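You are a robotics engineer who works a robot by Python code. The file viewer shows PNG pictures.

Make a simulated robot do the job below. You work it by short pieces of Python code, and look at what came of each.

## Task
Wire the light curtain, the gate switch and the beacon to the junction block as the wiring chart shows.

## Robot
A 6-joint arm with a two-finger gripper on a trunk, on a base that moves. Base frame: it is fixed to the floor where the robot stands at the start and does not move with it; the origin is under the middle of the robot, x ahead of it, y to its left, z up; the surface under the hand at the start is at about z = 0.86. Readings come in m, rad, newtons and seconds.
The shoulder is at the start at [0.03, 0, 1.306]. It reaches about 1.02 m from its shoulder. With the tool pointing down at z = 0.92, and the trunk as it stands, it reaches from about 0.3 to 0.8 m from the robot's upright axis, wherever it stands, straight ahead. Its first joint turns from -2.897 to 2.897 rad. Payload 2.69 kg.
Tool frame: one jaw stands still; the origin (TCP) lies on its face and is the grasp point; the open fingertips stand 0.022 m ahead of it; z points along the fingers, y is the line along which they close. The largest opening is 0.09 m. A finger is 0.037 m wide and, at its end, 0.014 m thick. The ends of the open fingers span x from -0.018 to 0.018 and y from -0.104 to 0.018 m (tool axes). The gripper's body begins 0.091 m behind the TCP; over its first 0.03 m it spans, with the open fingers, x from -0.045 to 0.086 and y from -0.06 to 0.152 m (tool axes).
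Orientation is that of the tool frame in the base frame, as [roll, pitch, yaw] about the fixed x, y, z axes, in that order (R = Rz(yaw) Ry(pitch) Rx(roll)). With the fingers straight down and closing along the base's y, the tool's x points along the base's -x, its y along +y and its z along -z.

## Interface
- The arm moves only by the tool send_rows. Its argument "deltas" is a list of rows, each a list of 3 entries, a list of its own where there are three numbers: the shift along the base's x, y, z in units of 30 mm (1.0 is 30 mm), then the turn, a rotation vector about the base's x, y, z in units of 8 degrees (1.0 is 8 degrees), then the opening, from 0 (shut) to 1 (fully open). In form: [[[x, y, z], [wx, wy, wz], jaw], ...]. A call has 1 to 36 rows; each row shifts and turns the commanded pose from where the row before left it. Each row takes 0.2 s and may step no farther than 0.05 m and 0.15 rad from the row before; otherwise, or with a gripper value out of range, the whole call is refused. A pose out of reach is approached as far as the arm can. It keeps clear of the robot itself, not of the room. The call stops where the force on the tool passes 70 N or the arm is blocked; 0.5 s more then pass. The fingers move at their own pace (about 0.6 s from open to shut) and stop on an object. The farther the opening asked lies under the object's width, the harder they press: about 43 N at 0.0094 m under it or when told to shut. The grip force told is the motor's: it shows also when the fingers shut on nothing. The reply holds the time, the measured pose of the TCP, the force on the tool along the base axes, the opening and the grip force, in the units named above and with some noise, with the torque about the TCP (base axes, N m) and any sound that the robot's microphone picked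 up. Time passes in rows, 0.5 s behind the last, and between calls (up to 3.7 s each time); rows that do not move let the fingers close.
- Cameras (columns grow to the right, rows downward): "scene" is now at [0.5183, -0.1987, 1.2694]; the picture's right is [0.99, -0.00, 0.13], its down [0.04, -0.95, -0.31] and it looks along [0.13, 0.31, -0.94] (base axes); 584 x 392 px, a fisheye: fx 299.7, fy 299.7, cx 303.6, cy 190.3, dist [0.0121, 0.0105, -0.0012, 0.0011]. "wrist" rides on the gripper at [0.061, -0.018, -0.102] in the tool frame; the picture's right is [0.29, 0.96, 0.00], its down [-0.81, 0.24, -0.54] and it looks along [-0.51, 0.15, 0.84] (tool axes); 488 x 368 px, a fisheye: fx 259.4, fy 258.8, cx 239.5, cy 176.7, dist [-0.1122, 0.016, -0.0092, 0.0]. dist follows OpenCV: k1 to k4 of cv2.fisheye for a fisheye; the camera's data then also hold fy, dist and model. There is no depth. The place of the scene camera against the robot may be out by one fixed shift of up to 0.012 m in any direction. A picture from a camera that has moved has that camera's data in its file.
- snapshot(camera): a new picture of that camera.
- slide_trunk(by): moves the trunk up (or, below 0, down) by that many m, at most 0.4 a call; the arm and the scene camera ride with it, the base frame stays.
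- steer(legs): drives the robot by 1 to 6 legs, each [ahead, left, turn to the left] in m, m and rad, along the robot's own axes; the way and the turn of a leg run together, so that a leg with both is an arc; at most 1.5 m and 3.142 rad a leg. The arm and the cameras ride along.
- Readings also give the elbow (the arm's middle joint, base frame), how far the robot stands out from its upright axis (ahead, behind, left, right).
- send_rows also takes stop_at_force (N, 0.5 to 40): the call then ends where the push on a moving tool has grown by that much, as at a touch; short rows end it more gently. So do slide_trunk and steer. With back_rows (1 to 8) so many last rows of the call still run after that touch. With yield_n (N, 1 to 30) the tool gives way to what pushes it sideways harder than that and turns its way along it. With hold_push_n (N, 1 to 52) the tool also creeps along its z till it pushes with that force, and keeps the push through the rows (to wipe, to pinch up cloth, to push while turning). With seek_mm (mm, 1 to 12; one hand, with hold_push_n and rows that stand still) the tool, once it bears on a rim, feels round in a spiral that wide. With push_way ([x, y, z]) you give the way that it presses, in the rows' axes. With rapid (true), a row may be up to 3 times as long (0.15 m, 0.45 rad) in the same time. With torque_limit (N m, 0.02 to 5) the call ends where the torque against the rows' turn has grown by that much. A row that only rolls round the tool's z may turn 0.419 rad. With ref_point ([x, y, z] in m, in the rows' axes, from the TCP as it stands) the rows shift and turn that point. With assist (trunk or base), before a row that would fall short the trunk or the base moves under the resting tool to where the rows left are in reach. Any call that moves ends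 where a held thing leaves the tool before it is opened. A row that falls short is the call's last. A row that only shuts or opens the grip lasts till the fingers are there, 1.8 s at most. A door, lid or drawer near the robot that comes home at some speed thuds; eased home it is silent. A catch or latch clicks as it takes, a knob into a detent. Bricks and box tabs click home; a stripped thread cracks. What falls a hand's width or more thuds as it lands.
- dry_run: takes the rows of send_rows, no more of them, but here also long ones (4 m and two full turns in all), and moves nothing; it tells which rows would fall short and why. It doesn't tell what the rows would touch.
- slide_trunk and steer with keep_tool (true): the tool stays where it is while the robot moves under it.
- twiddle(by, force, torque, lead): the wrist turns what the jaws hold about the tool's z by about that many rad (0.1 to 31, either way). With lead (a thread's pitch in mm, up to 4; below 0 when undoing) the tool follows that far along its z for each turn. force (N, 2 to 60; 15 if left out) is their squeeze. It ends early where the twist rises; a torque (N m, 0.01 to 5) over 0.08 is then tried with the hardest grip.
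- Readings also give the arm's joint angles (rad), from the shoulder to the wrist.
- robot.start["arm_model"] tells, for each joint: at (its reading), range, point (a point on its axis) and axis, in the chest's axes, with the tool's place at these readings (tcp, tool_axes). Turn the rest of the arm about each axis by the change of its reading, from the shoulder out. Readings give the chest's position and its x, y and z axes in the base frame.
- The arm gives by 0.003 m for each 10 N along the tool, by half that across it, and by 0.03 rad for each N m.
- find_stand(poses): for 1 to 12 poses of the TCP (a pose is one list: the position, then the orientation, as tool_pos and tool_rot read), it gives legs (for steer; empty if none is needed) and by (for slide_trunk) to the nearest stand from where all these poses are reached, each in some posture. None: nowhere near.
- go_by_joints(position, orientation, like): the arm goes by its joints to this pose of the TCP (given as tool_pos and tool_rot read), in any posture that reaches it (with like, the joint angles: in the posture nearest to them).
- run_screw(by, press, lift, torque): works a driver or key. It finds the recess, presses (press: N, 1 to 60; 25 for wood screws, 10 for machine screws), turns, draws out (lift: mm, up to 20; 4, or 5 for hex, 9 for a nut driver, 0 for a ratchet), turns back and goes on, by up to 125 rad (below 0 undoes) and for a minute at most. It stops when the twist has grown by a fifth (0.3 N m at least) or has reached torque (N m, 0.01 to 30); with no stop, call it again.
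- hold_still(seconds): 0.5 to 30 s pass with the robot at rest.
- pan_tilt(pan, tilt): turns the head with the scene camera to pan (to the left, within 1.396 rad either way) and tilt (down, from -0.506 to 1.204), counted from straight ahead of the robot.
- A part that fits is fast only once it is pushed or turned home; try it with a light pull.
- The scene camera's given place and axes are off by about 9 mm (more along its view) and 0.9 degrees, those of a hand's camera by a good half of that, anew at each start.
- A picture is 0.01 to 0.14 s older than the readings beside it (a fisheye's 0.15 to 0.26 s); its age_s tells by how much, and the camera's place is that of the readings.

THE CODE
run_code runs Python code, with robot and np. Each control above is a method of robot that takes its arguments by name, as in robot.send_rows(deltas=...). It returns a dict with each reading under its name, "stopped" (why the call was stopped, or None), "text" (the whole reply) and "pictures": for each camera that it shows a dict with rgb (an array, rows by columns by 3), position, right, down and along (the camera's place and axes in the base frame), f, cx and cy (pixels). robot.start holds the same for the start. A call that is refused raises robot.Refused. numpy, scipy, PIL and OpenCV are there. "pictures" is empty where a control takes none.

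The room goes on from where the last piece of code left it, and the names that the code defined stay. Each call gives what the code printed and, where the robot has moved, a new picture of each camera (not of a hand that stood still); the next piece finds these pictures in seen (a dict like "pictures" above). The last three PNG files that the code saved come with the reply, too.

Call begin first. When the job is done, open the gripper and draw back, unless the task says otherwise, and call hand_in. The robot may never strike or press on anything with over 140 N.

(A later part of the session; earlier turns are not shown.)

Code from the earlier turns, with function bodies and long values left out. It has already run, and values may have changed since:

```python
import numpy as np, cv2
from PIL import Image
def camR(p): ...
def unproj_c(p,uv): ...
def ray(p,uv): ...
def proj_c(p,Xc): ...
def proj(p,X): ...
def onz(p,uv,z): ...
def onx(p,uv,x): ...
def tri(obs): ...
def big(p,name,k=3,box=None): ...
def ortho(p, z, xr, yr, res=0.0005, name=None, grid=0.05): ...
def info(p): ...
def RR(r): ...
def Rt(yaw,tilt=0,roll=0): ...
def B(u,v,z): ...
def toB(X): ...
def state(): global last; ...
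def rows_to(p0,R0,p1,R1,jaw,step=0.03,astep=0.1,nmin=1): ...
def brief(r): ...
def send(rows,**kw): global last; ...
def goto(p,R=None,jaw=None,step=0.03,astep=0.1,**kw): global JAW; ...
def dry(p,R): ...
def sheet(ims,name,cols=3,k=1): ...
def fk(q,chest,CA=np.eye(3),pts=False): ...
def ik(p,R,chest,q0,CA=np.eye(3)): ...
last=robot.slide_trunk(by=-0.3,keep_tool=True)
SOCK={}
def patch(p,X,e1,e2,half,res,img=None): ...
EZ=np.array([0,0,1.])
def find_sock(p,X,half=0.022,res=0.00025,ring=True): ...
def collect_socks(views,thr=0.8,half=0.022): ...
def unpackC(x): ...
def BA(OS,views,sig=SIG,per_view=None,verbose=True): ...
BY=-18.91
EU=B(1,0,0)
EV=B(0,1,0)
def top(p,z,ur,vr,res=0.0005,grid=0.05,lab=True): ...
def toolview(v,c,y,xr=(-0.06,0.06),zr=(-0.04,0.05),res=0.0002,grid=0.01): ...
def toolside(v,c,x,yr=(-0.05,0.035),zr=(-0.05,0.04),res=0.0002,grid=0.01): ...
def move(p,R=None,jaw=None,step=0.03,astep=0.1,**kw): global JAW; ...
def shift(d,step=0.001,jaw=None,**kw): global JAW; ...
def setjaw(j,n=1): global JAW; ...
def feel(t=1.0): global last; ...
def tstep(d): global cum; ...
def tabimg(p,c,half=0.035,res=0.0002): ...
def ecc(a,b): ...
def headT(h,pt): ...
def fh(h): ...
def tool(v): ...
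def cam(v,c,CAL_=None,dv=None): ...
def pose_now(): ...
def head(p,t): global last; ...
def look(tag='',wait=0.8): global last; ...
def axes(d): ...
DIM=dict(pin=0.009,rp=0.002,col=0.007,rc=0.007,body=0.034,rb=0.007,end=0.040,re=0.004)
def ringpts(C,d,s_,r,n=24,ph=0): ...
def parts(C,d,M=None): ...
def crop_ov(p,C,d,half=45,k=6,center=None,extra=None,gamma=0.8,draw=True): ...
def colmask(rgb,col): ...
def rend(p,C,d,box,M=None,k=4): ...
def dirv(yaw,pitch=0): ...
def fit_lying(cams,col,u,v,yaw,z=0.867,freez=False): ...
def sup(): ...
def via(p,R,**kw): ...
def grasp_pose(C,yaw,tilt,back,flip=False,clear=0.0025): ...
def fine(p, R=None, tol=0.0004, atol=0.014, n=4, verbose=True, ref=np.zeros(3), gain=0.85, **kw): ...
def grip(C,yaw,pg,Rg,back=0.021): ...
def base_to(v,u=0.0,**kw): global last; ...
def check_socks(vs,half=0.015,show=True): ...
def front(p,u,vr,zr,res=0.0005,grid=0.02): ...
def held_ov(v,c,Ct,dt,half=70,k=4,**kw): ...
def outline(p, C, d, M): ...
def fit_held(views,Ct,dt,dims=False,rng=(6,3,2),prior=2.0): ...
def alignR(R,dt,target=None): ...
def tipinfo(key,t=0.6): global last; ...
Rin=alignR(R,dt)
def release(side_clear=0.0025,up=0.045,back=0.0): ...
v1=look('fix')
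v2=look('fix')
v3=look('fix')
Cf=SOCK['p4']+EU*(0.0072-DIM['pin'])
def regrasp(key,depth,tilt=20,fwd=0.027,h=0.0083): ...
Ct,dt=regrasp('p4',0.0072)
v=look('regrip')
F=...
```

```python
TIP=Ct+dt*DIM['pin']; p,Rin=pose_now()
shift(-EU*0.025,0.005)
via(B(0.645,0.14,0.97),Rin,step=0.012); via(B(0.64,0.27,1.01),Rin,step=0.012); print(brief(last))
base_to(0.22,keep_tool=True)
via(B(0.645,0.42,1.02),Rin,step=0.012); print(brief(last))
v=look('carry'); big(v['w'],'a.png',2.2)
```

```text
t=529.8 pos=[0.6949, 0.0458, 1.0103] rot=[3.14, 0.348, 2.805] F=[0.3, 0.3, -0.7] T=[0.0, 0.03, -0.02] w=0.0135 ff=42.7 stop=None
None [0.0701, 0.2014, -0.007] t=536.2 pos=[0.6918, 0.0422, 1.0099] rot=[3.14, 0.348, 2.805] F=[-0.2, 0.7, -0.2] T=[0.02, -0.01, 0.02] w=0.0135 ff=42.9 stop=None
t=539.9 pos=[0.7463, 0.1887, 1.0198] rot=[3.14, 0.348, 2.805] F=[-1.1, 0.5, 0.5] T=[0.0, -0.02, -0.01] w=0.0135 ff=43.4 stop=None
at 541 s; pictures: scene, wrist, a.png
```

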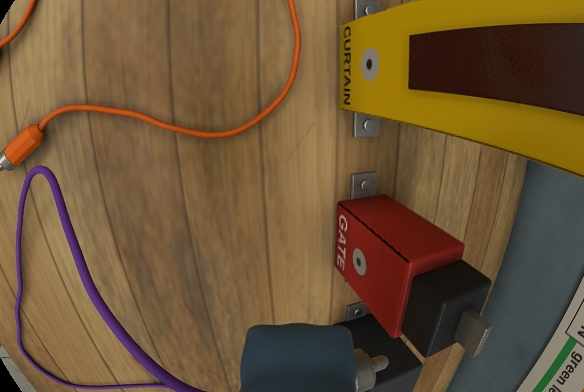

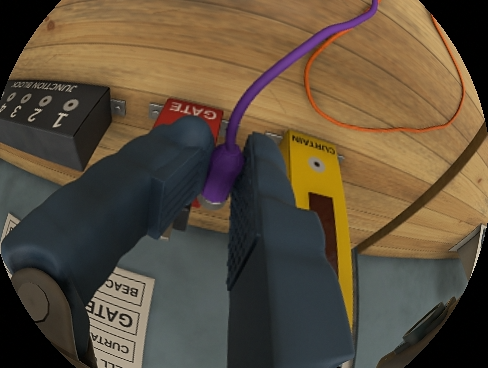

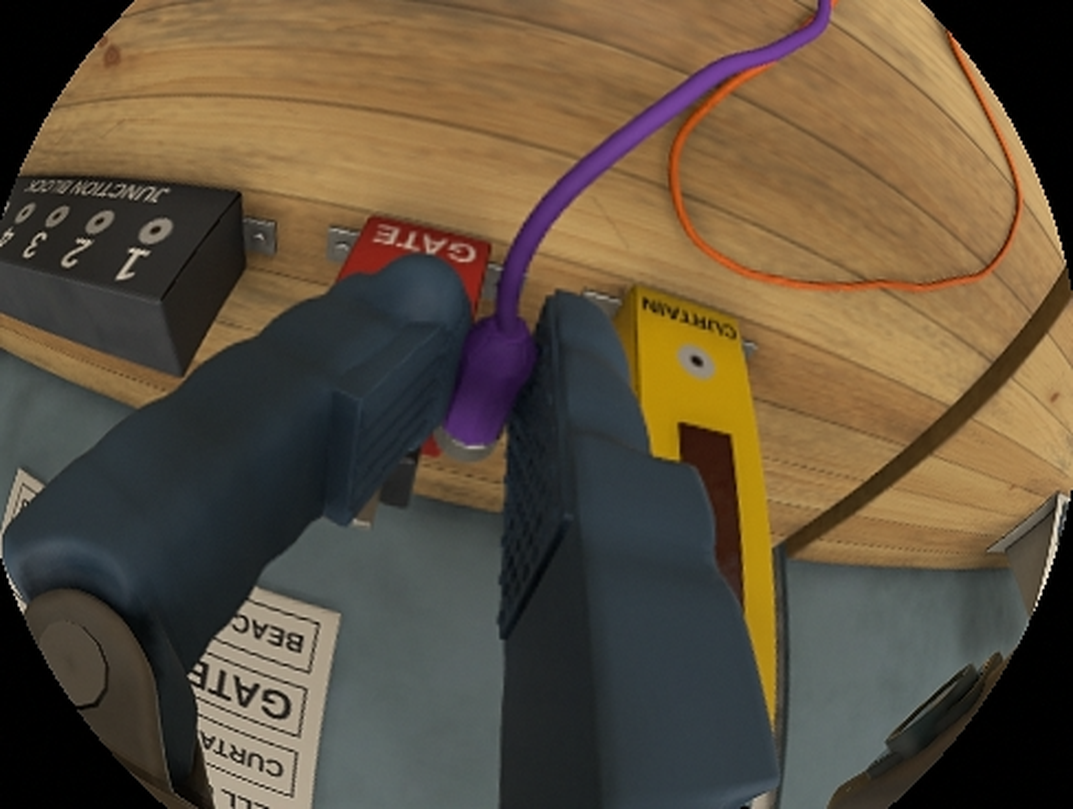

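```python
Rin=alignR(Rt(BY,20),dt)
via(SOCK['cur']-EU*0.04+EZ*0.05-Rin@TIP,Rin,step=0.012)
v=look('loc'); check_socks([v])
via(SOCK['cur']-EU*0.02-Rin@TIP,Rin,step=0.008,stop_at_force=5)
fine(SOCK['cur']-0.010*EU,Rin,ref=TIP,atol=0.01,stop_at_force=4,n=3)
v=look('pre'); print(v['q'],v['r']['stands out'])
sheet([held_ov(v,c,Ct,dt,60,5,gamma=0.7,extra=[ringpts(SOCK['cur'],EU,0,r_,25) for r_ in(0.0028,0.0105)]) for c in 'ws'],'a.png',2)
```

```text
s cur [0.03 0.03];  w gate [0.63 0.34];
socket shift mm (u,v,z) [-0.97  1.1   1.12] rms px 0.1 2
fine 2 err mm [ 0.05 -0.32  0.1 ] mrad [-1.8  2.2 -1. ]
[-0.154, 0.73, 0.0, 1.34, -0.229, 0.771, 0.628] [0.801, 0.27, 0.27, 0.27]
at 551 s; pictures: scene, wrist, a.png
```

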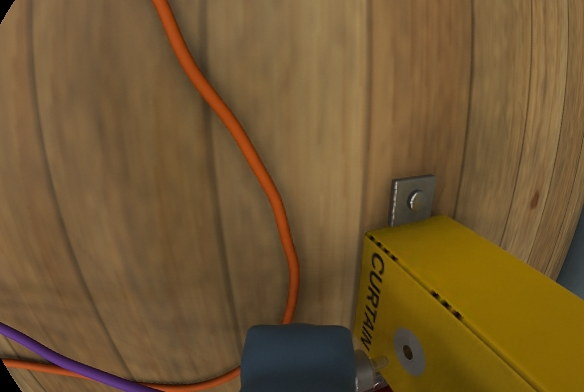

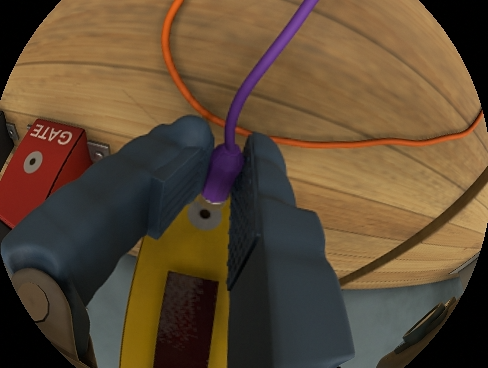

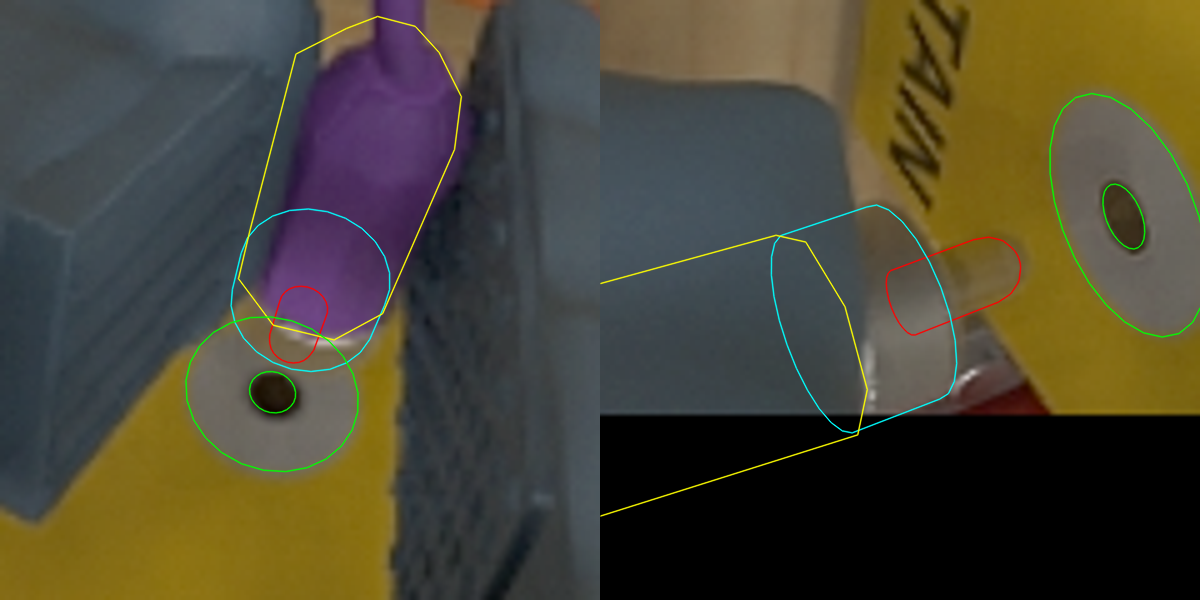

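```python
def insert(key,stop_depth=None,fmax=22,nmax=34):
    fine(SOCK[key]-0.0022*EU,None,ref=TIP,tol=0.00035,stop_at_force=4,n=4)
    e,F=tipinfo(key)
    for i in range(nmax):
        if e[0]<-0.0006 and np.linalg.norm(F)<2: lat=-0.7*(EV*e[1]+EZ*e[2])
        else: lat=EV*np.clip(0.00006*F[1],-3e-4,3e-4)+EZ*np.clip(0.00008*F[2],-3e-4,3e-4)
        r=shift(EU*0.0008+lat,0.0004); e,F=tipinfo(key,0.6)
        if r['stopped'] or np.linalg.norm(F)>fmax: break
        if e[0]<0.0015 and F[0]<-9: print('blocked at the mouth'); break
        if stop_depth and e[0]>stop_depth: break
    return e,F
e,F=insert('cur')
v=look('ins'); sheet([held_ov(v,c,Ct,dt,60,5,gamma=0.7) for c in 'ws'],'a.png',2)
```

```text
fine 4 err mm [ 0.09 -0.23  0.5 ] mrad [0. 0. 0.]
  tip mm [-2.3   0.23 -0.5 ] dir [0.001 0.002] F [-0.5 -0.2 -0.7] T [ 0.01  0.01 -0.01] w 0.0135
  tip mm [-1.64  0.77 -0.5 ] dir [0.001 0.002] F [-0.4 -0.4 -0.2] T [-0.04 -0.01 -0.01] w 0.0135
  tip mm [-0.85  0.3   0.6 ] dir [0.001 0.002] F [-0.2 -0.8 -0.4] T [-0.02 -0.02  0.04] w 0.0135
  tip mm [-0.03 -0.08  0.11] dir [0.    0.002] F [-0.7 -1.1  0.6] T [-0.02 -0.02  0.  ] w 0.0135
  tip mm [-0.03 -0.08  0.11] dir [0.    0.002] F [-0.8 -0.6 -0.1] T [-0.04 -0.04 -0.06] w 0.0135
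  tip mm [ 0.53 -0.1   0.07] dir [0.001 0.003] F [0.  0.9 1.1] T [ 0.   -0.03 -0.03] w 0.0135
  tip mm [ 0.97 -0.16  0.07] dir [0.001 0.003] F [-1.3  0.5  0.9] T [-0.02 -0.03 -0.01] w 0.0135
  tip mm [ 1.43 -0.11  0.06] dir [0.001 0.003] F [-4.6 -0.4  1.2] T [ 0.02 -0.03  0.01] w 0.0135
  tip mm [ 2.53 -0.18  0.13] dir [ 0.    -0.003] F [-4.8  0.9  0.4] T [-0.01  0.08 -0.03] w 0.0135
  tip mm [ 3.29 -0.15  0.13] dir [ 0.002 -0.003] F [-5.7  2.6 -0.5] T [0.01 0.06 0.04] w 0.0135
  tip mm [ 3.33 -0.16  0.12] dir [-0.    -0.001] F [-5.2  0.3  1. ] T [ 0.    0.   -0.06] w 0.0135
  tip mm [ 3.79 -0.13  0.1 ] dir [-0.001 -0.002] F [-8.4 -0.5  1.4] T [-0.04  0.07 -0.05] w 0.0135
  tip mm [ 4.29 -0.13  0.12] dir [-0.002 -0.005] F [-8.6 -0.8 -0.8] T [-0.02  0.08 -0.07] w 0.0135
  tip mm [ 4.9  -0.09  0.03] dir [-0.003 -0.004] F [-11.3  -1.3   1.8] T [-0.    0.01 -0.1 ] w 0.0135
  tip mm [ 4.9  -0.1   0.03] dir [-0.003 -0.004] F [-10.6  -1.    1.6] T [-0.    0.03 -0.12] w 0.0135
  tip mm [ 5.33 -0.07  0.03] dir [-0.003 -0.004] F [-11.9  -0.1   2. ] T [-0.03  0.03 -0.08] w 0.0135
  tip mm [ 7.61 -0.23 -0.  ] dir [-0.002 -0.002] F [-7.6  0.   1. ] T [-0.04  0.02 -0.1 ] w 0.0135
  tip mm [ 7.61 -0.18  0.06] dir [-0.002 -0.005] F [-8.3 -0.3 -0.1] T [ 0.    0.05 -0.06] w 0.0135
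  >> heard: snap
  tip mm [ 9.19 -0.21 -0.  ] dir [-0.002 -0.003] F [-9.4 -0.1  2.3] T [-0.05  0.02 -0.06] w 0.0135
  tip mm [ 9.21 -0.18 -0.03] dir [-0.002 -0.006] F [-11.   -0.8   0.8] T [ 0.01  0.06 -0.07] w 0.0135
  tip mm [ 9.18 -0.2   0.02] dir [-0.003 -0.007] F [-14.4  -0.2   0.5] T [ 0.    0.05 -0.09] w 0.0135
  tip mm [ 9.24 -0.2  -0.01] dir [-0.003 -0.009] F [-17.7  -1.5   1.3] T [-0.02  0.06 -0.13] w 0.0135
  tip mm [ 9.23 -0.21 -0.  ] dir [-0.003 -0.009] F [-17.9  -2.2   0.9] T [-0.04  0.05 -0.11] w 0.0135
  tip mm [ 9.26 -0.22 -0.09] dir [-0.002 -0.01 ] F [-20.3  -0.2   1.6] T [-0.01  0.11 -0.06] w 0.0135
  tip mm [ 9.29 -0.19 -0.04] dir [-0.002 -0.011] F [-24.7  -0.2   1.1] T [ 0.02  0.1  -0.1 ] w 0.0135
at 589 s; pictures: scene, wrist, a.png
```

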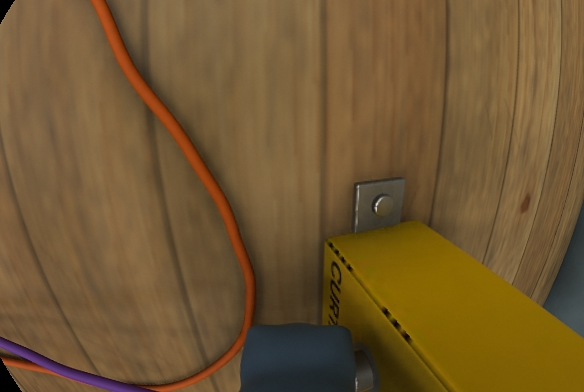

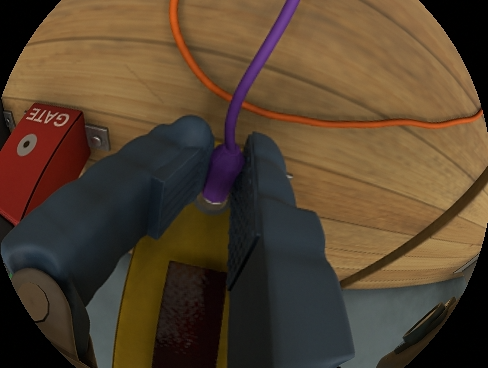

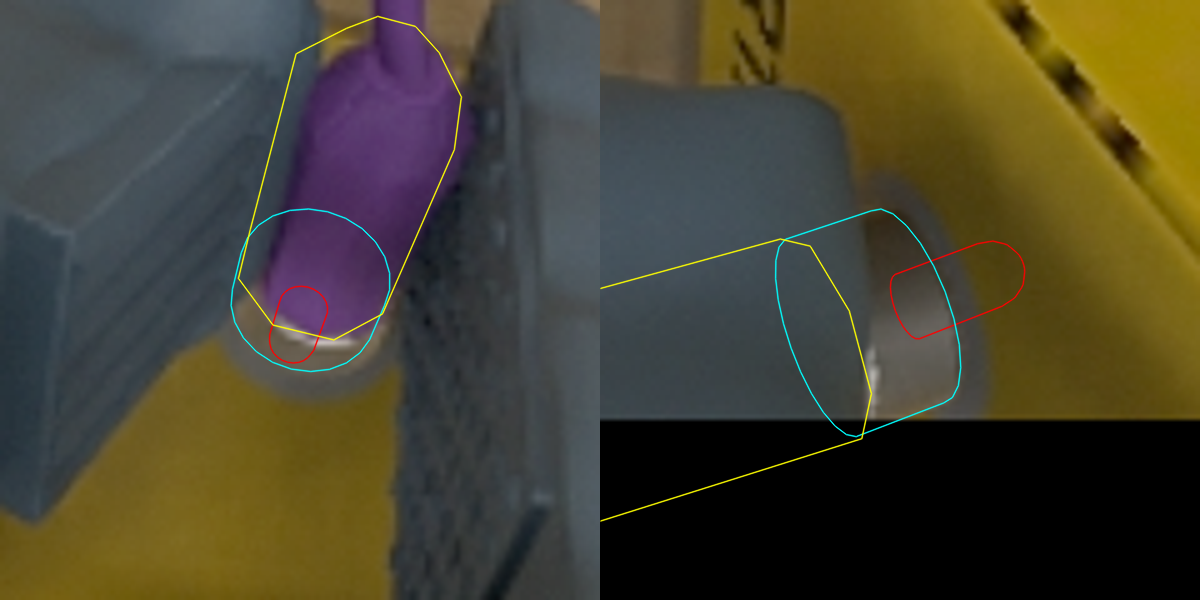

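```python
def set_axial(key,target,tol=1.2,n=12):
    e,F=tipinfo(key)
    for i in range(n):
        if abs(F[0]-target)<tol: break
        shift(EU*np.clip(0.00018*(F[0]-target),-0.002,0.002)+EV*np.clip(0.00005*F[1],-2e-4,2e-4)+EZ*np.clip(0.00006*F[2],-2e-4,2e-4),0.0005); e,F=tipinfo(key,0.8)
    return e,F
set_axial('cur',4.0); set_axial('cur',-1.0)
release(up=0.035,back=0.02)
v1=look('done')
via(B(0.62,0.46,0.98),Rt(BY,15)); v2=look('done')
Cf=SOCK['cur']+EU*(0.0092-DIM['pin'])
via(B(0.54,0.30,1.10),Rt(BY,0)); head(0,0); v3=look('map'); head(0,0.35)
sheet([crop_ov(cam(v,c),Cf,EU,60,4) for v,c in((v1,'w'),(v2,'s'))],'a.png',2)
Image.fromarray(top(cam(v3,'s'),0.864,(0.35,0.8),(0.1,0.7),0.0006)).save('b.png')
```

```text
tip mm [ 9.3  -0.29 -0.06] dir [-0.002 -0.011] F [-23.6   0.4   2.4] T [-0.    0.1  -0.11] w 0.0135
  tip mm [ 9.29 -0.3  -0.08] dir [ 0.    -0.007] F [-18.2   1.    3.4] T [ 0.02  0.06 -0.01] w 0.0135
  tip mm [ 9.33 -0.25 -0.04] dir [-0.001 -0.004] F [-11.2  -0.6   2.5] T [-0.03  0.01 -0.04] w 0.0135
  tip mm [ 9.36 -0.28 -0.05] dir [ 0.003 -0.003] F [-4.1  1.   0.2] T [-0.03  0.08  0.05] w 0.0135
  tip mm [ 9.29 -0.33 -0.03] dir [ 0.005 -0.001] F [ 0.5  2.7 -1.2] T [0.05 0.03 0.16] w 0.0135
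  tip mm [ 9.3  -0.33 -0.03] dir [ 0.005 -0.001] F [ 1.4  3.3 -2.2] T [0.02 0.05 0.11] w 0.0135
  tip mm [ 9.31 -0.28  0.04] dir [0.003 0.   ] F [ 3.2  1.  -2.5] T [0.02 0.07 0.12] w 0.0135
  tip mm [ 9.31 -0.28  0.05] dir [0.003 0.   ] F [ 3.5  1.5 -2. ] T [0.03 0.02 0.14] w 0.0135
  tip mm [ 9.27 -0.33  0.03] dir [ 0.002 -0.001] F [-0.1  1.6 -1.7] T [0.05 0.04 0.02] w 0.0135
  B [0.7022 0.5266 0.9141] F(uvz) [-0.2  1.2  0.1] T [-0.02, -0.01, 0.02] w 0.0226 ff 0.2
at 618 s; pictures: scene, wrist, a.png, b.png
```

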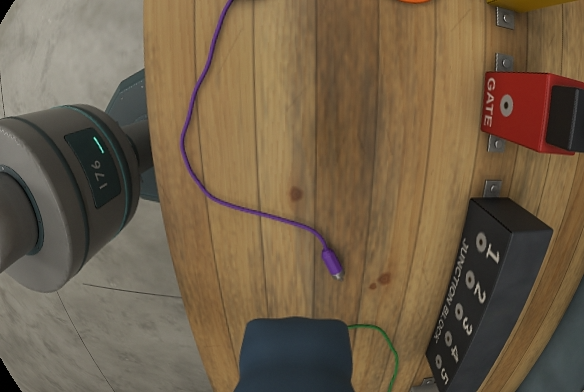

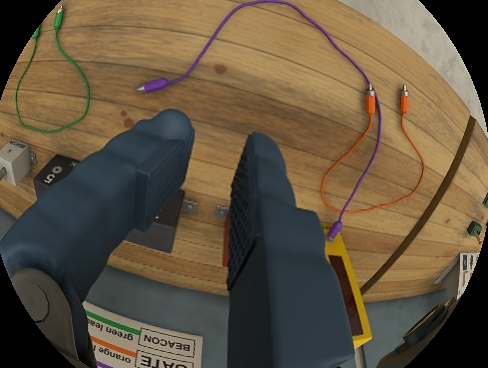

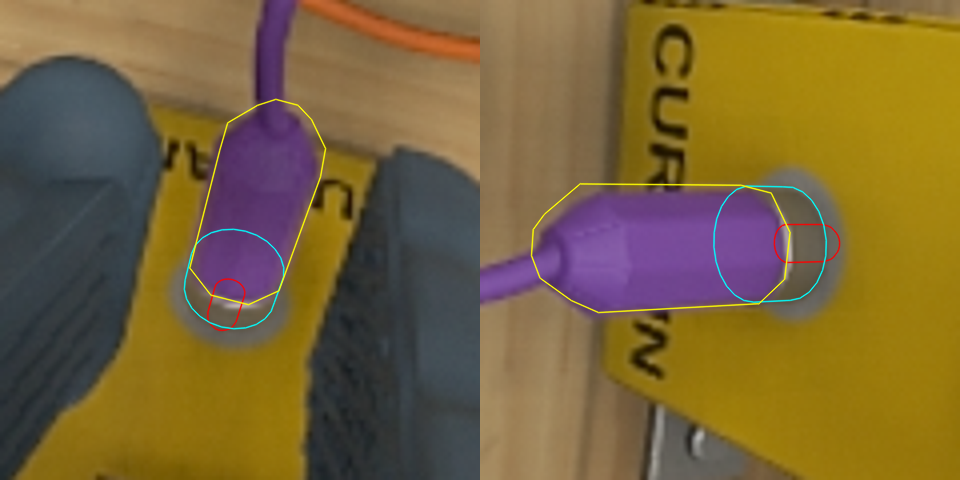

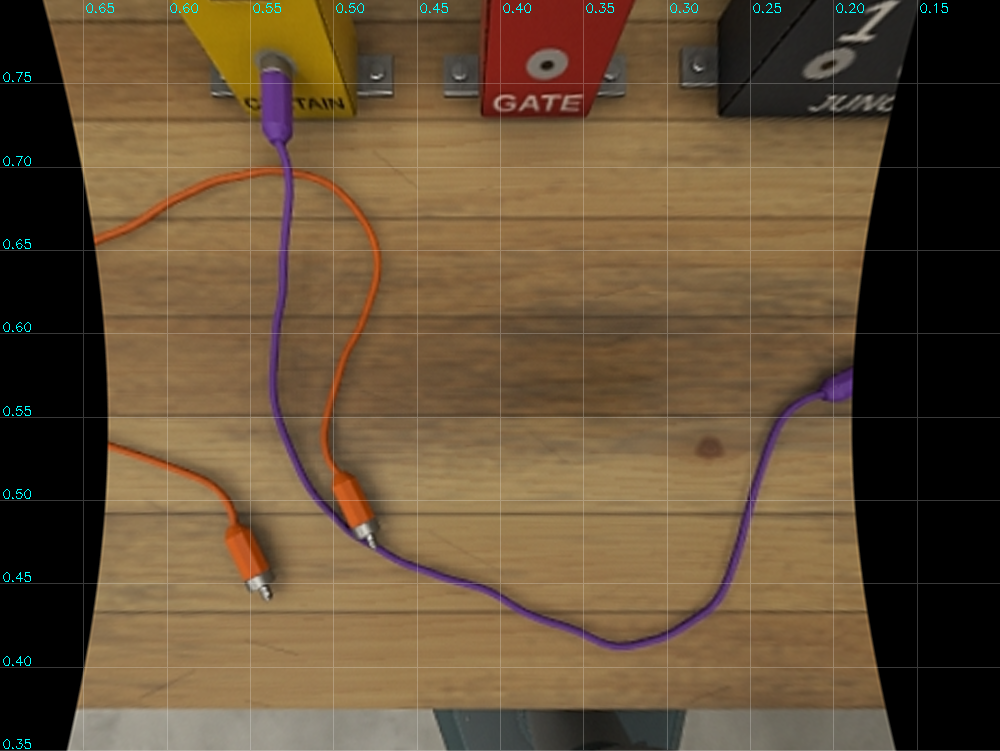

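```python
via(B(0.55,0.15,0.97),Rt(BY-30,5)); va=look('plug')
Cb,yb,_=fit_lying([cam(va,'s')],'purple',0.583,0.175,-64,z=0.868)
pg,Rg=grasp_pose(Cb,yb,0,0.0225)
via(pg+[0,0,0.05],Rg,jaw=0.28); fine(pg+[0,0,0.022],Rg,atol=0.01,n=3)
v=look('pre'); print(v['q'])
Cb,yb,_=fit_lying([cam(va,'s'),cam(v,'w')],'purple',*toB(Cb)[:2],yb,z=0.868)
sheet([crop_ov(cam(va,'s'),Cb,dirv(yb),70,4)]+[crop_ov(cam(v,c),Cb,dirv(yb),70,4) for c in 'sw'],'a.png',3)
```

```text
collar [0.5802 0.1737 0.868 ] yaw -64.3 pitch 0 cost 162.1
fine 3 err mm [ 0.51 -0.24 -0.53] mrad [3.3 0.7 4.1]
[0.375, 0.506, 0.0, 1.724, -0.003, 0.908, 1.082]
collar [0.5803 0.1737 0.868 ] yaw -64.5 pitch 0 cost 567.4
at 628 s; pictures: scene, wrist, a.png
```

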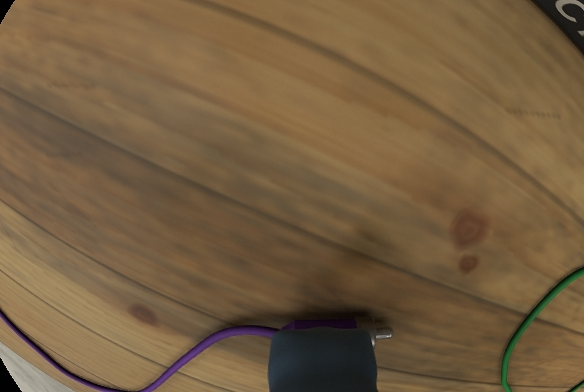

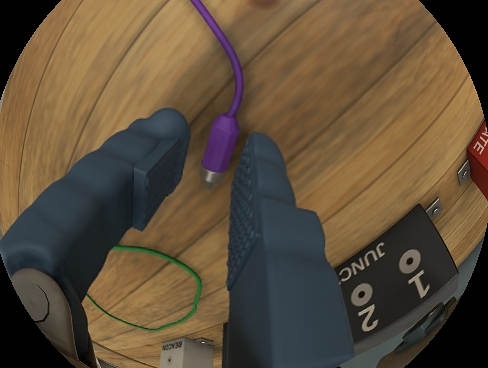

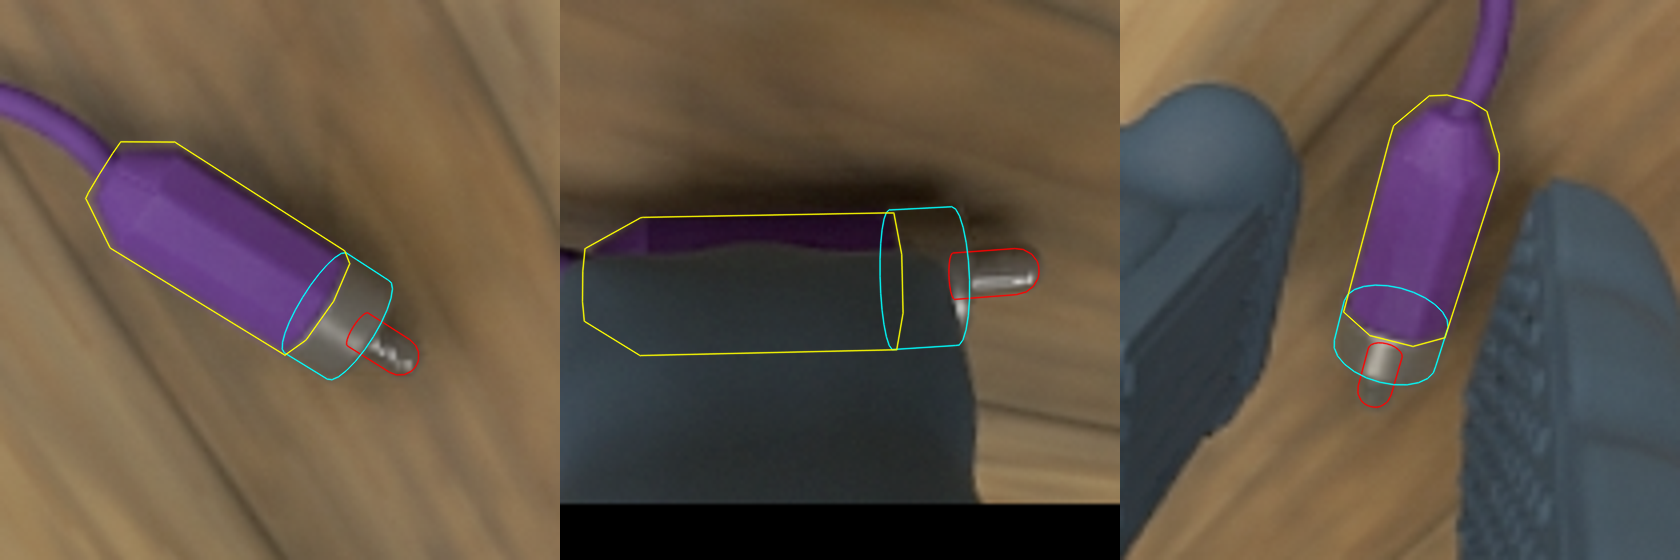

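```python
DIM['end']=0.039; DIM['body']=0.033
pg,Rg=grasp_pose(Cb,yb,0,0.0225)
Ct,dt=grip(Cb,yb,pg,Rg)
shift([0,0,0.004],0.001); feel()
if last['grip_width']>0.010:
    shift([0,0,0.03],0.004); feel()
    via(B(0.50,0.24,1.03),Rt(BY-50,0),step=0.012,astep=0.06)
    via(B(0.41,0.36,1.15),Rt(BY-70,0),step=0.012,astep=0.06); feel()
    head(0.5,0.0); v=look('carry'); big(v['s'],'a.png',2.2); head(0,0.35)
```

```text
fine 3 err mm [ 0.47 -0.49  0.27] mrad [3.3 0.6 1.5]
STOPPED: stopped in row 11: the force on the tool changed by as much as was asked; the commanded pose now lies on the row's line, as far along as the tool got
  B [0.5795 0.1991 0.882 ] F(uvz) [1.1 1.  1.4] T [0.02, -0.04, -0.02] w 0.0249 ff 0.0
  B [0.577  0.1982 0.882 ] F(uvz) [0.2 0.2 1.1] T [0.03, 0.02, 0.01] w 0.0249 ff 0.1
collar in tool [-0.0235 -0.0075  0.0141] dir [-1.      0.0016  0.003 ]
  B [0.5767 0.1981 0.8824] F(uvz) [ 1.4 -0.7 -0.9] T [0.01, 0.0, -0.02] w 0.0168 ff 0.0
  B [0.5765 0.198  0.882 ] F(uvz) [-0.1 -0.   0.4] T [-0.03, 0.02, 0.01] w 0.0123 ff 2.2
  B [0.5765 0.1979 0.8822] F(uvz) [ 0.1  0.4 -0.7] T [0.0, 0.03, -0.04] w 0.0108 ff 34.1
  B [0.5768 0.1982 0.8859] F(uvz) [1.1 0.1 0.7] T [0.0, -0.02, -0.01] w 0.0108 ff 33.8
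  B [0.5768 0.1982 0.9164] F(uvz) [0.6 1.  0.2] T [0.01, -0.01, -0.03] w 0.0108 ff 34.5
  B [0.4109 0.3596 1.1508] F(uvz) [ 0.2  0.8 -0.1] T [-0.02, 0.03, 0.02] w 0.0108 ff 34.2
at 657 s; pictures: scene, wrist, a.png
```

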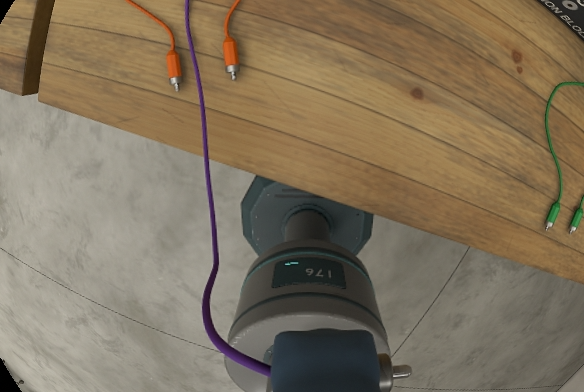

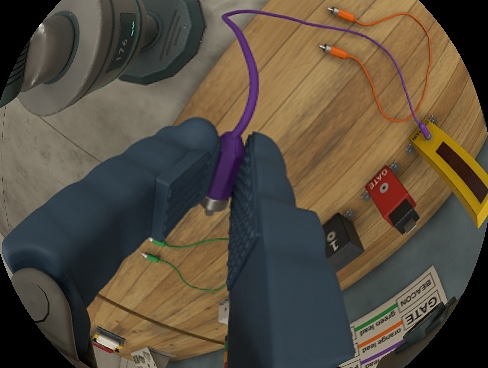

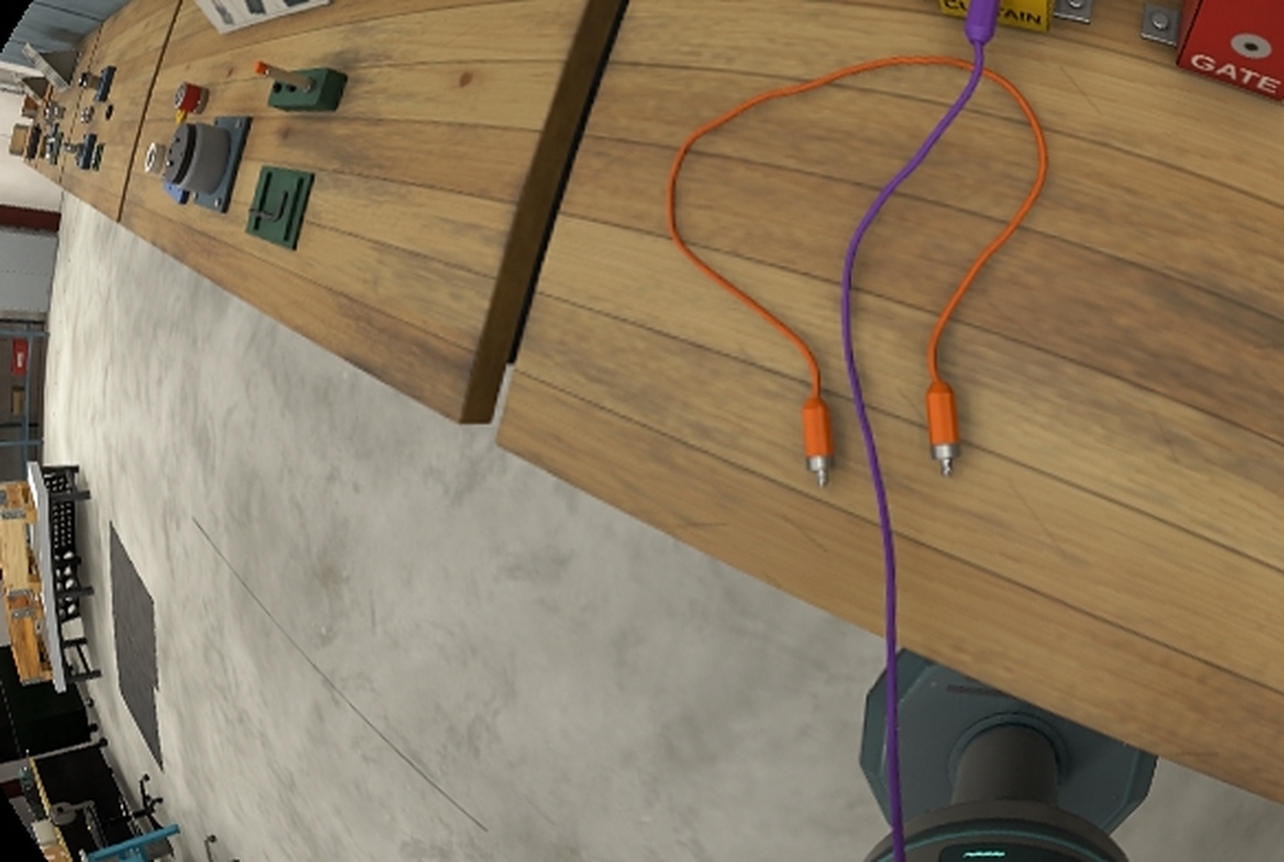

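```python
via(B(0.41,0.34,1.25),Rt(BY-70,0),step=0.012,astep=0.06); feel(0.5)
via(B(0.48,0.14,1.21),Rt(BY-60,0),step=0.012,astep=0.06); feel(0.5)
head(0.3,-0.3); v=look('carry'); a=v['s']['rgb']; 
via(B(0.62,0.04,1.03),Rt(BY-35,0),step=0.012,astep=0.06); feel(0.5)
head(0.2,-0.45); v=look('carry'); b=v['s']['rgb']; head(0,0.35)
sheet([a,b],'a.png',2,1.5)
```

```text
B [0.4091 0.3424 1.2491] F(uvz) [-0.5  0.9  0. ] T [0.0, 0.03, 0.0] w 0.0108 ff 33.9
  B [0.4811 0.1388 1.2103] F(uvz) [ 0.4 -0.6 -0.4] T [-0.01, 0.0, 0.01] w 0.0108 ff 33.8
  B [0.6181 0.0389 1.0281] F(uvz) [ 0.  -0.3 -1.1] T [0.0, -0.04, -0.02] w 0.0108 ff 33.1
at 676 s; pictures: scene, wrist, a.png
```

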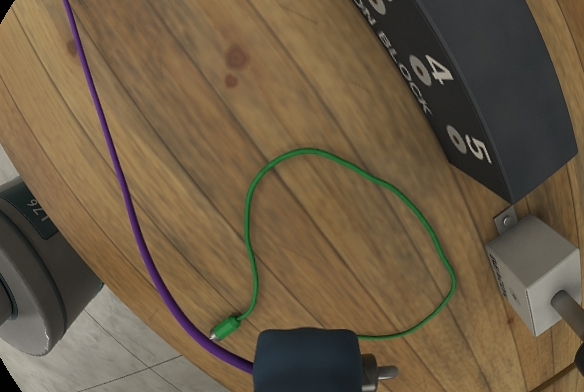

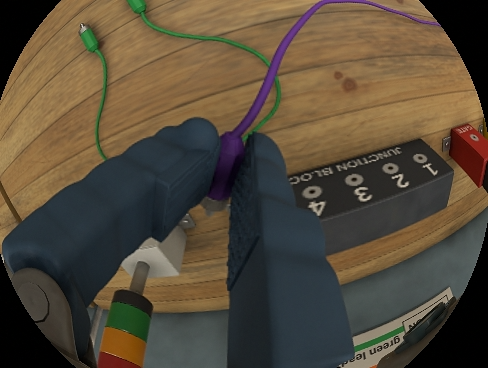

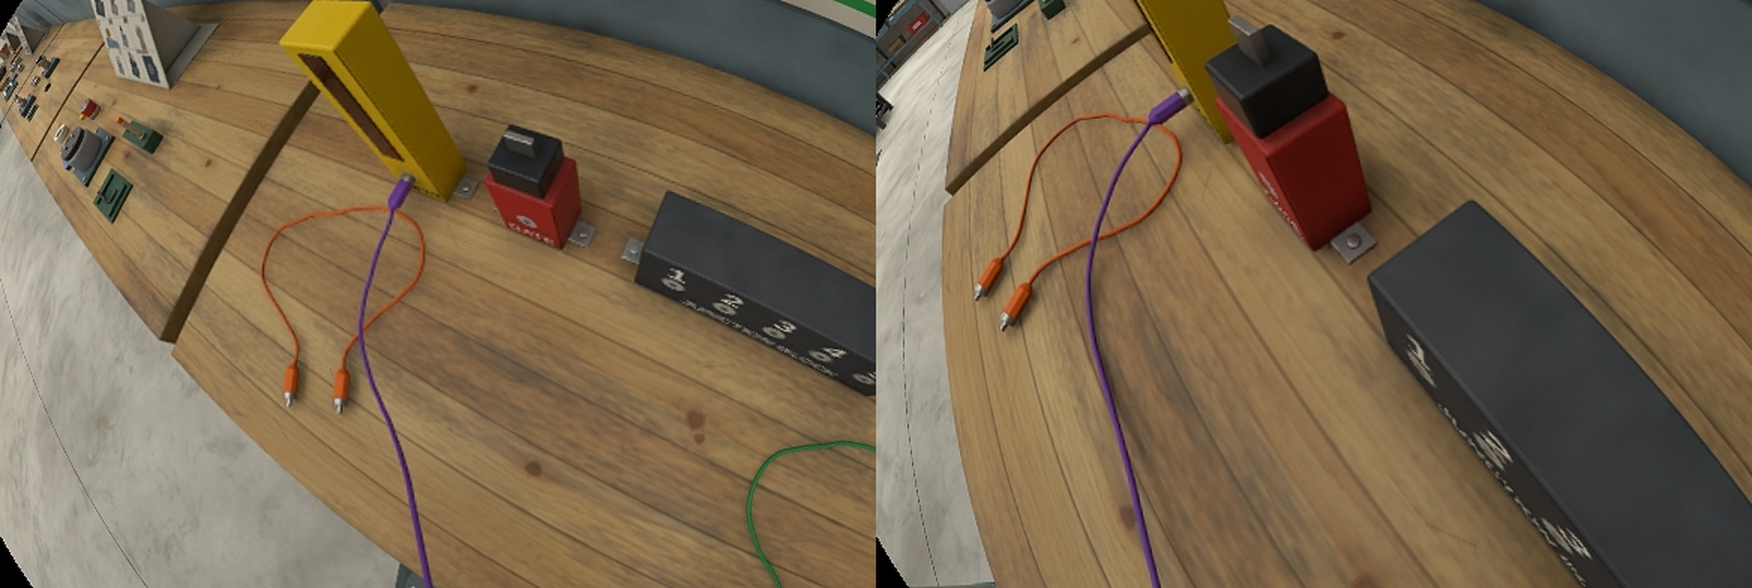

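```python
via(B(0.625,0.088,0.93),Rt(BY,0),step=0.012,astep=0.06)
HV=[]
for pt in((0,0.35),(-0.3,0.45),(-0.15,0.5)):
    head(*pt); HV.append(look('held'))
head(0,0.35)
hv=[(HV[0],'w')]+[(v,'s') for v in HV]
Ct1,dt1,M=fit_held(hv,np.array([-0.0235,-0.0068,0.0138]),np.array([-1.,0,0]),rng=(8,5,3,2),prior=4)
sheet([held_ov(v,c,Ct1,dt1,50,6) for v,c in hv],'a.png',2)
```

```text
n [22, 19, 41, 34] rms 0.32 collar [-24.56  -6.34  14.53] dir [-1.    -0.002 -0.01 ] tip [-34.19  -6.36  14.44] {'rp': np.float64(2.62), 'rc': np.float64(7.83), 'pin': np.float64(9.64)}
at 685 s; pictures: scene, wrist, a.png
```

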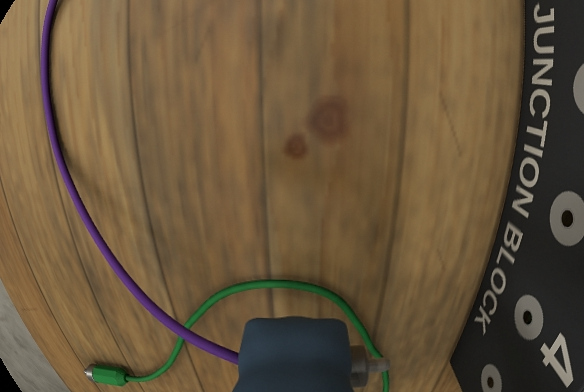

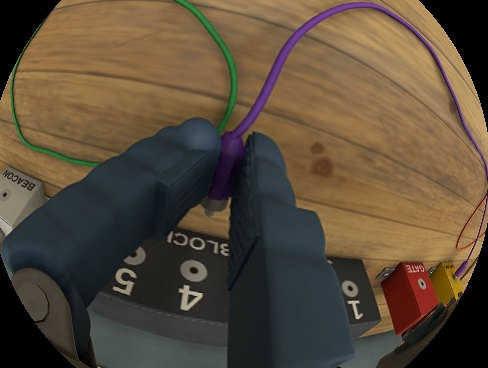

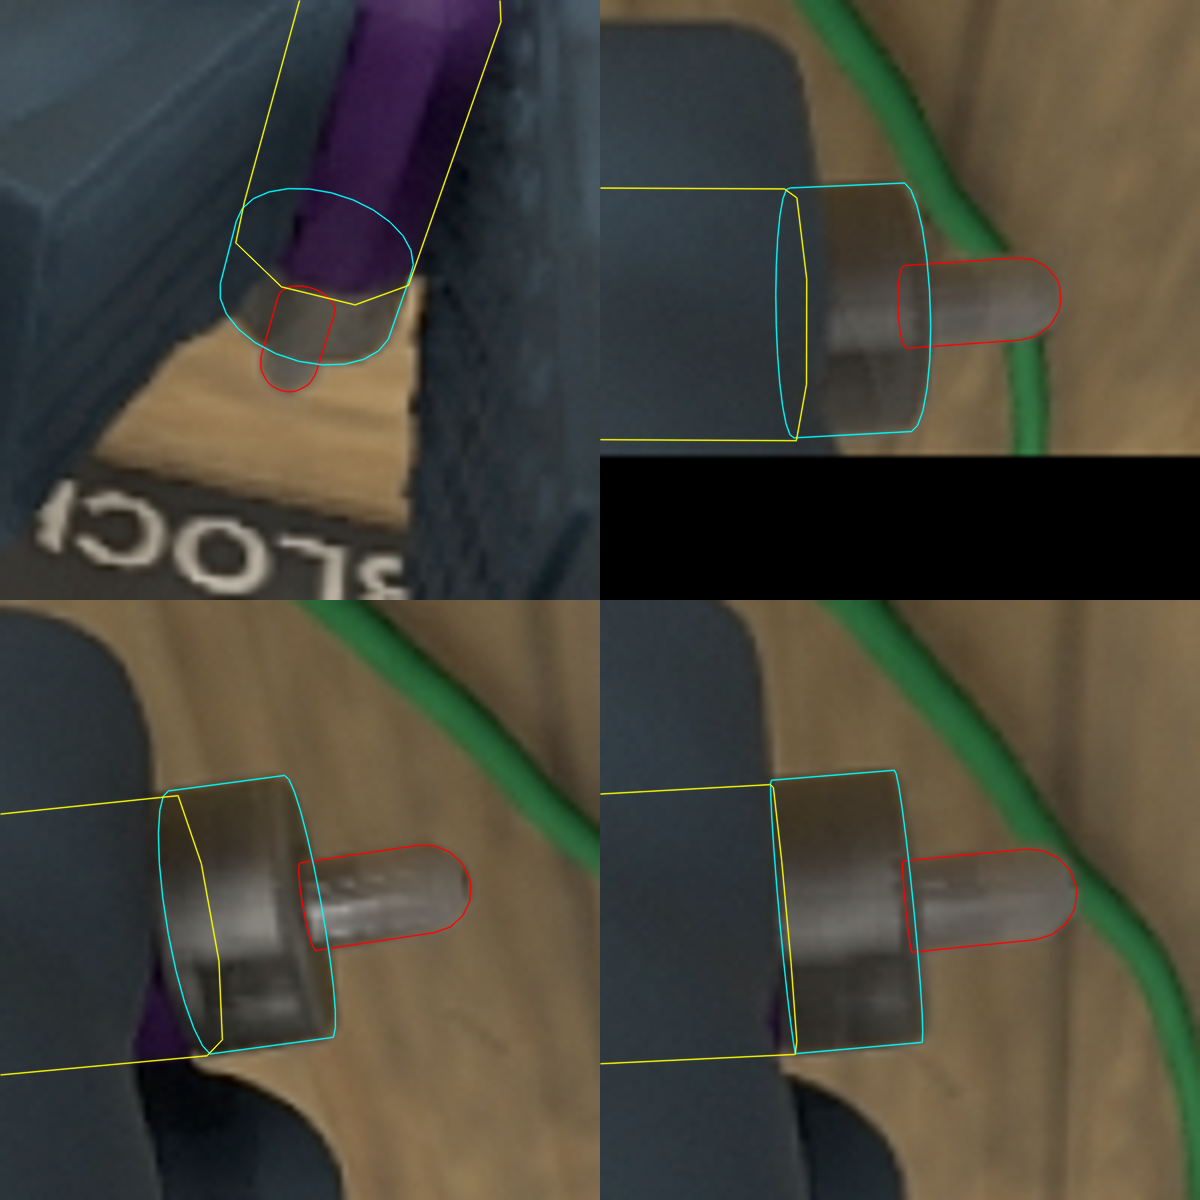

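```python
BIAS=np.array([0,-0.0005,0.00015])
Ct,dt=Ct1+BIAS,dt1; TIP=Ct+dt*DIM['pin']
Rin=alignR(Rt(BY,0),dt)
via(SOCK['p4']-EU*0.018-Rin@TIP,Rin,step=0.008,stop_at_force=5)
fine(SOCK['p4']-0.008*EU,Rin,ref=TIP,atol=0.01,stop_at_force=4,n=3)
e,F=insert('p4',fmax=17)
v=look('ins'); sheet([held_ov(v,c,Ct,dt,60,5,gamma=0.7) for c in 'ws'],'a.png',2)
```

```text
fine 3 err mm [-0.05 -0.27  0.39] mrad [-5.   3.5  0.3]
fine 4 err mm [-0.55 -0.42  0.39] mrad [0. 0. 0.]
  tip mm [-1.65  0.42 -0.39] dir [-0.     0.004] F [-0.1  0.6 -0.1] T [ 0.01 -0.02  0.  ] w 0.0104
  tip mm [-1.36 -0.12 -0.09] dir [-0.     0.004] F [ 0.2  0.5 -0.1] T [-0.02  0.    0.  ] w 0.0104
  tip mm [-0.27 -0.14 -0.86] dir [-0.001 -0.005] F [ 0.1 -1.2 -0.1] T [ 0.01  0.01 -0.04] w 0.0104
  tip mm [ 0.39 -0.48  0.17] dir [-0.003 -0.006] F [-0.4 -1.3 -0.2] T [-0.03  0.02 -0.1 ] w 0.0104
  tip mm [ 0.77 -0.5   0.05] dir [-0.002 -0.004] F [-1.8 -0.5  2.1] T [-0.04 -0.01 -0.07] w 0.0104
  tip mm [ 1.73 -0.63  0.07] dir [-0.    -0.004] F [-1.9  1.2  2.8] T [-0.02 -0.05  0.02] w 0.0104
  tip mm [ 2.67 -0.55  0.13] dir [-0.002 -0.008] F [-5.  -0.1 -0.3] T [ 0.01  0.07 -0.01] w 0.0104
  tip mm [ 2.66 -0.57  0.15] dir [-0.002 -0.008] F [-4.9 -1.1 -0.1] T [ 0.02  0.04 -0.06] w 0.0104
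  tip mm [ 3.72 -0.58  0.13] dir [-0.003 -0.007] F [-4.9  0.   1.3] T [ 0.    0.   -0.05] w 0.0104
  tip mm [ 3.98 -0.6   0.17] dir [-0.003 -0.011] F [-6.  -0.  -0.2] T [ 0.03  0.1  -0.06] w 0.0104
  tip mm [ 4.72 -0.59  0.11] dir [-0.003 -0.01 ] F [-8.3 -0.4  2.3] T [-0.05  0.02 -0.09] w 0.0104
  tip mm [ 4.79 -0.63  0.13] dir [-0.001 -0.012] F [-8.2  1.6 -0.5] T [ 0.01  0.07 -0.03] w 0.0104
  tip mm [ 5.   -0.61  0.17] dir [-0.003 -0.013] F [-9.6 -0.6  0.6] T [-0.03  0.12 -0.11] w 0.0104
  tip mm [ 7.18 -0.64  0.14] dir [-0.003 -0.012] F [-8.9 -0.1  0. ] T [-0.    0.09 -0.06] w 0.0104
  tip mm [ 8.01 -0.66  0.1 ] dir [-0.001 -0.012] F [-9.8  1.6 -0.3] T [ 0.04  0.12 -0.02] w 0.0104
  >> heard: snap
  tip mm [ 8.8  -0.61  0.12] dir [-0.003 -0.012] F [-8.9  0.   0.5] T [ 0.    0.12 -0.04] w 0.0104
  tip mm [ 9.48 -0.61  0.05] dir [-0.004 -0.012] F [-8.5 -1.1  0.7] T [-0.03  0.12 -0.07] w 0.0104
  tip mm [ 9.74 -0.6   0.12] dir [-0.004 -0.013] F [-10.   -1.1   0.7] T [-0.01  0.1  -0.08] w 0.0104
  tip mm [ 9.72 -0.62  0.09] dir [-0.002 -0.013] F [-11.8   1.7   1.7] T [ 0.02  0.11 -0.07] w 0.0104
  tip mm [ 9.74 -0.61  0.08] dir [-0.004 -0.015] F [-15.    0.5   1.5] T [-0.01  0.12 -0.11] w 0.0104
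  tip mm [ 9.72 -0.58  0.02] dir [-0.004 -0.017] F [-17.5   0.6   1.2] T [-0.    0.16 -0.07] w 0.0104
at 726 s; pictures: scene, wrist, a.png
```

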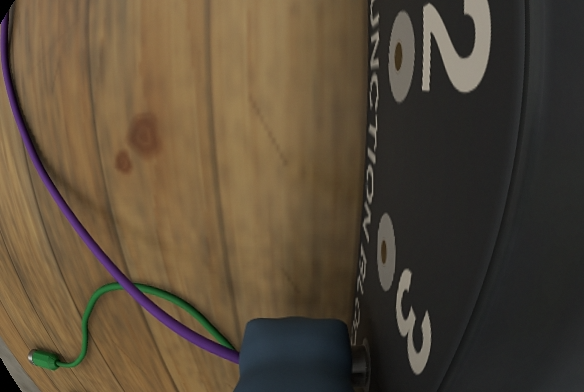

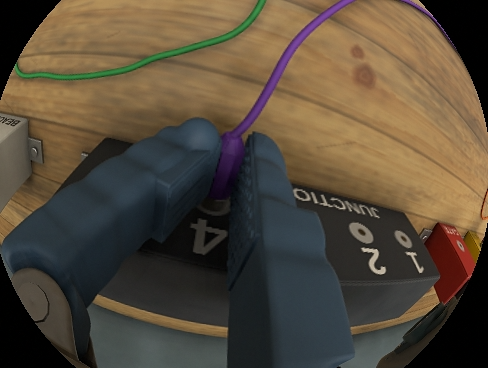

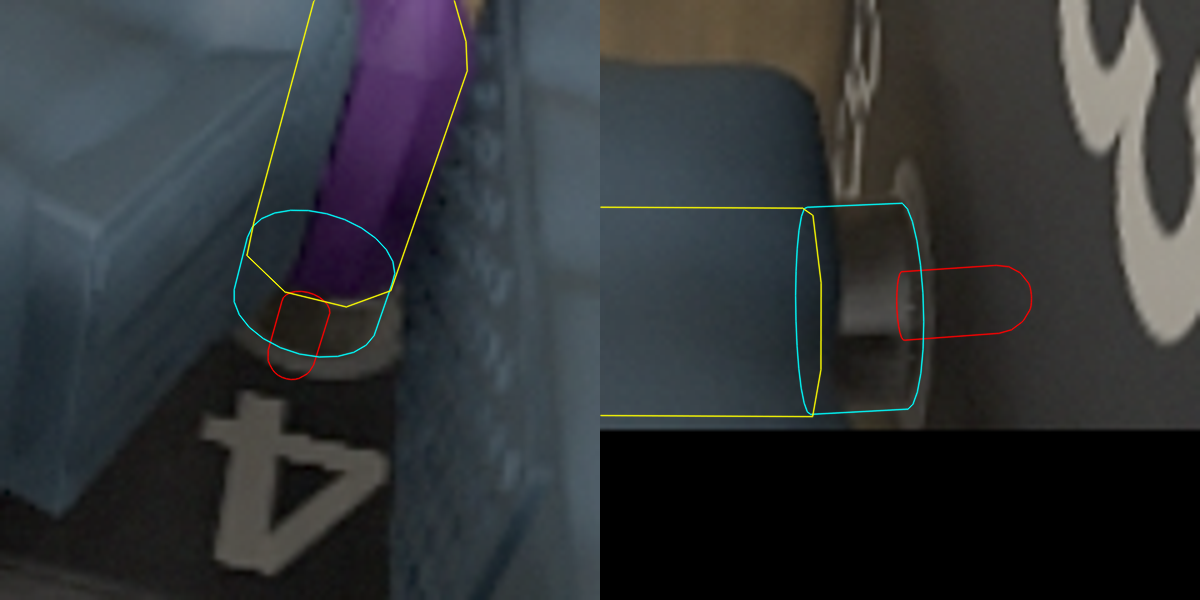

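```python
set_axial('p4',3.5); set_axial('p4',-1.0)
release(up=0.05,back=0.012)
v1=look('done')
via(B(0.56,0.25,1.08),Rt(BY,0)); head(0,0); v2=look('map')
via(B(0.50,0.42,1.02),Rt(BY,0)); v3=look('map'); head(0,0.35)
Image.fromarray(top(cam(v2,'s'),0.864,(0.35,0.8),(0.05,0.7),0.0006)).save('a.png')
O1,y1,_=fit_lying([cam(v3,'s'),cam(v2,'s')],'orange',0.482,0.482,-155,z=0.868)
O2,y2,_=fit_lying([cam(v3,'s'),cam(v2,'s')],'orange',0.452,0.545,-155,z=0.868)
sheet([crop_ov(cam(v3,'s'),O1,dirv(y1),60,4),crop_ov(cam(v3,'s'),O2,dirv(y2),60,4),crop_ov(cam(v1,'w'),SOCK['p4'],EU,60,4)],'b.png',3)
```

```text
tip mm [ 9.7  -0.6   0.02] dir [-0.005 -0.017] F [-17.8   0.4   1. ] T [-0.    0.14 -0.13] w 0.0104
  tip mm [ 9.73 -0.62  0.1 ] dir [-0.002 -0.013] F [-10.8   1.9   1. ] T [-0.02  0.11  0.01] w 0.0104
  tip mm [ 9.77 -0.59  0.15] dir [-0.001 -0.009] F [-4.7  2.6 -0.2] T [ 0.02  0.05 -0.01] w 0.0104
  tip mm [ 9.77 -0.65  0.17] dir [ 0.001 -0.005] F [ 2.5  2.5 -1.8] T [ 0.01 -0.02  0.03] w 0.0104
  tip mm [ 9.79 -0.64  0.16] dir [ 0.001 -0.005] F [ 2.3  2.  -1.4] T [0.03 0.01 0.05] w 0.0104
  tip mm [ 9.77 -0.67  0.12] dir [-0.    -0.009] F [-2.1  2.4 -2.9] T [0.03 0.13 0.04] w 0.0104
  B [0.7062 0.0912 0.9198] F(uvz) [ 0.5 -0.6 -0.2] T [-0.01, 0.0, 0.03] w 0.0227 ff 0.0
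collar [0.4818 0.479  0.868 ] yaw -154.5 pitch 0 cost 149.9
collar [0.4514 0.5412 0.868 ] yaw -153.6 pitch 0 cost 108.4
at 753 s; pictures: scene, wrist, a.png, b.png
```

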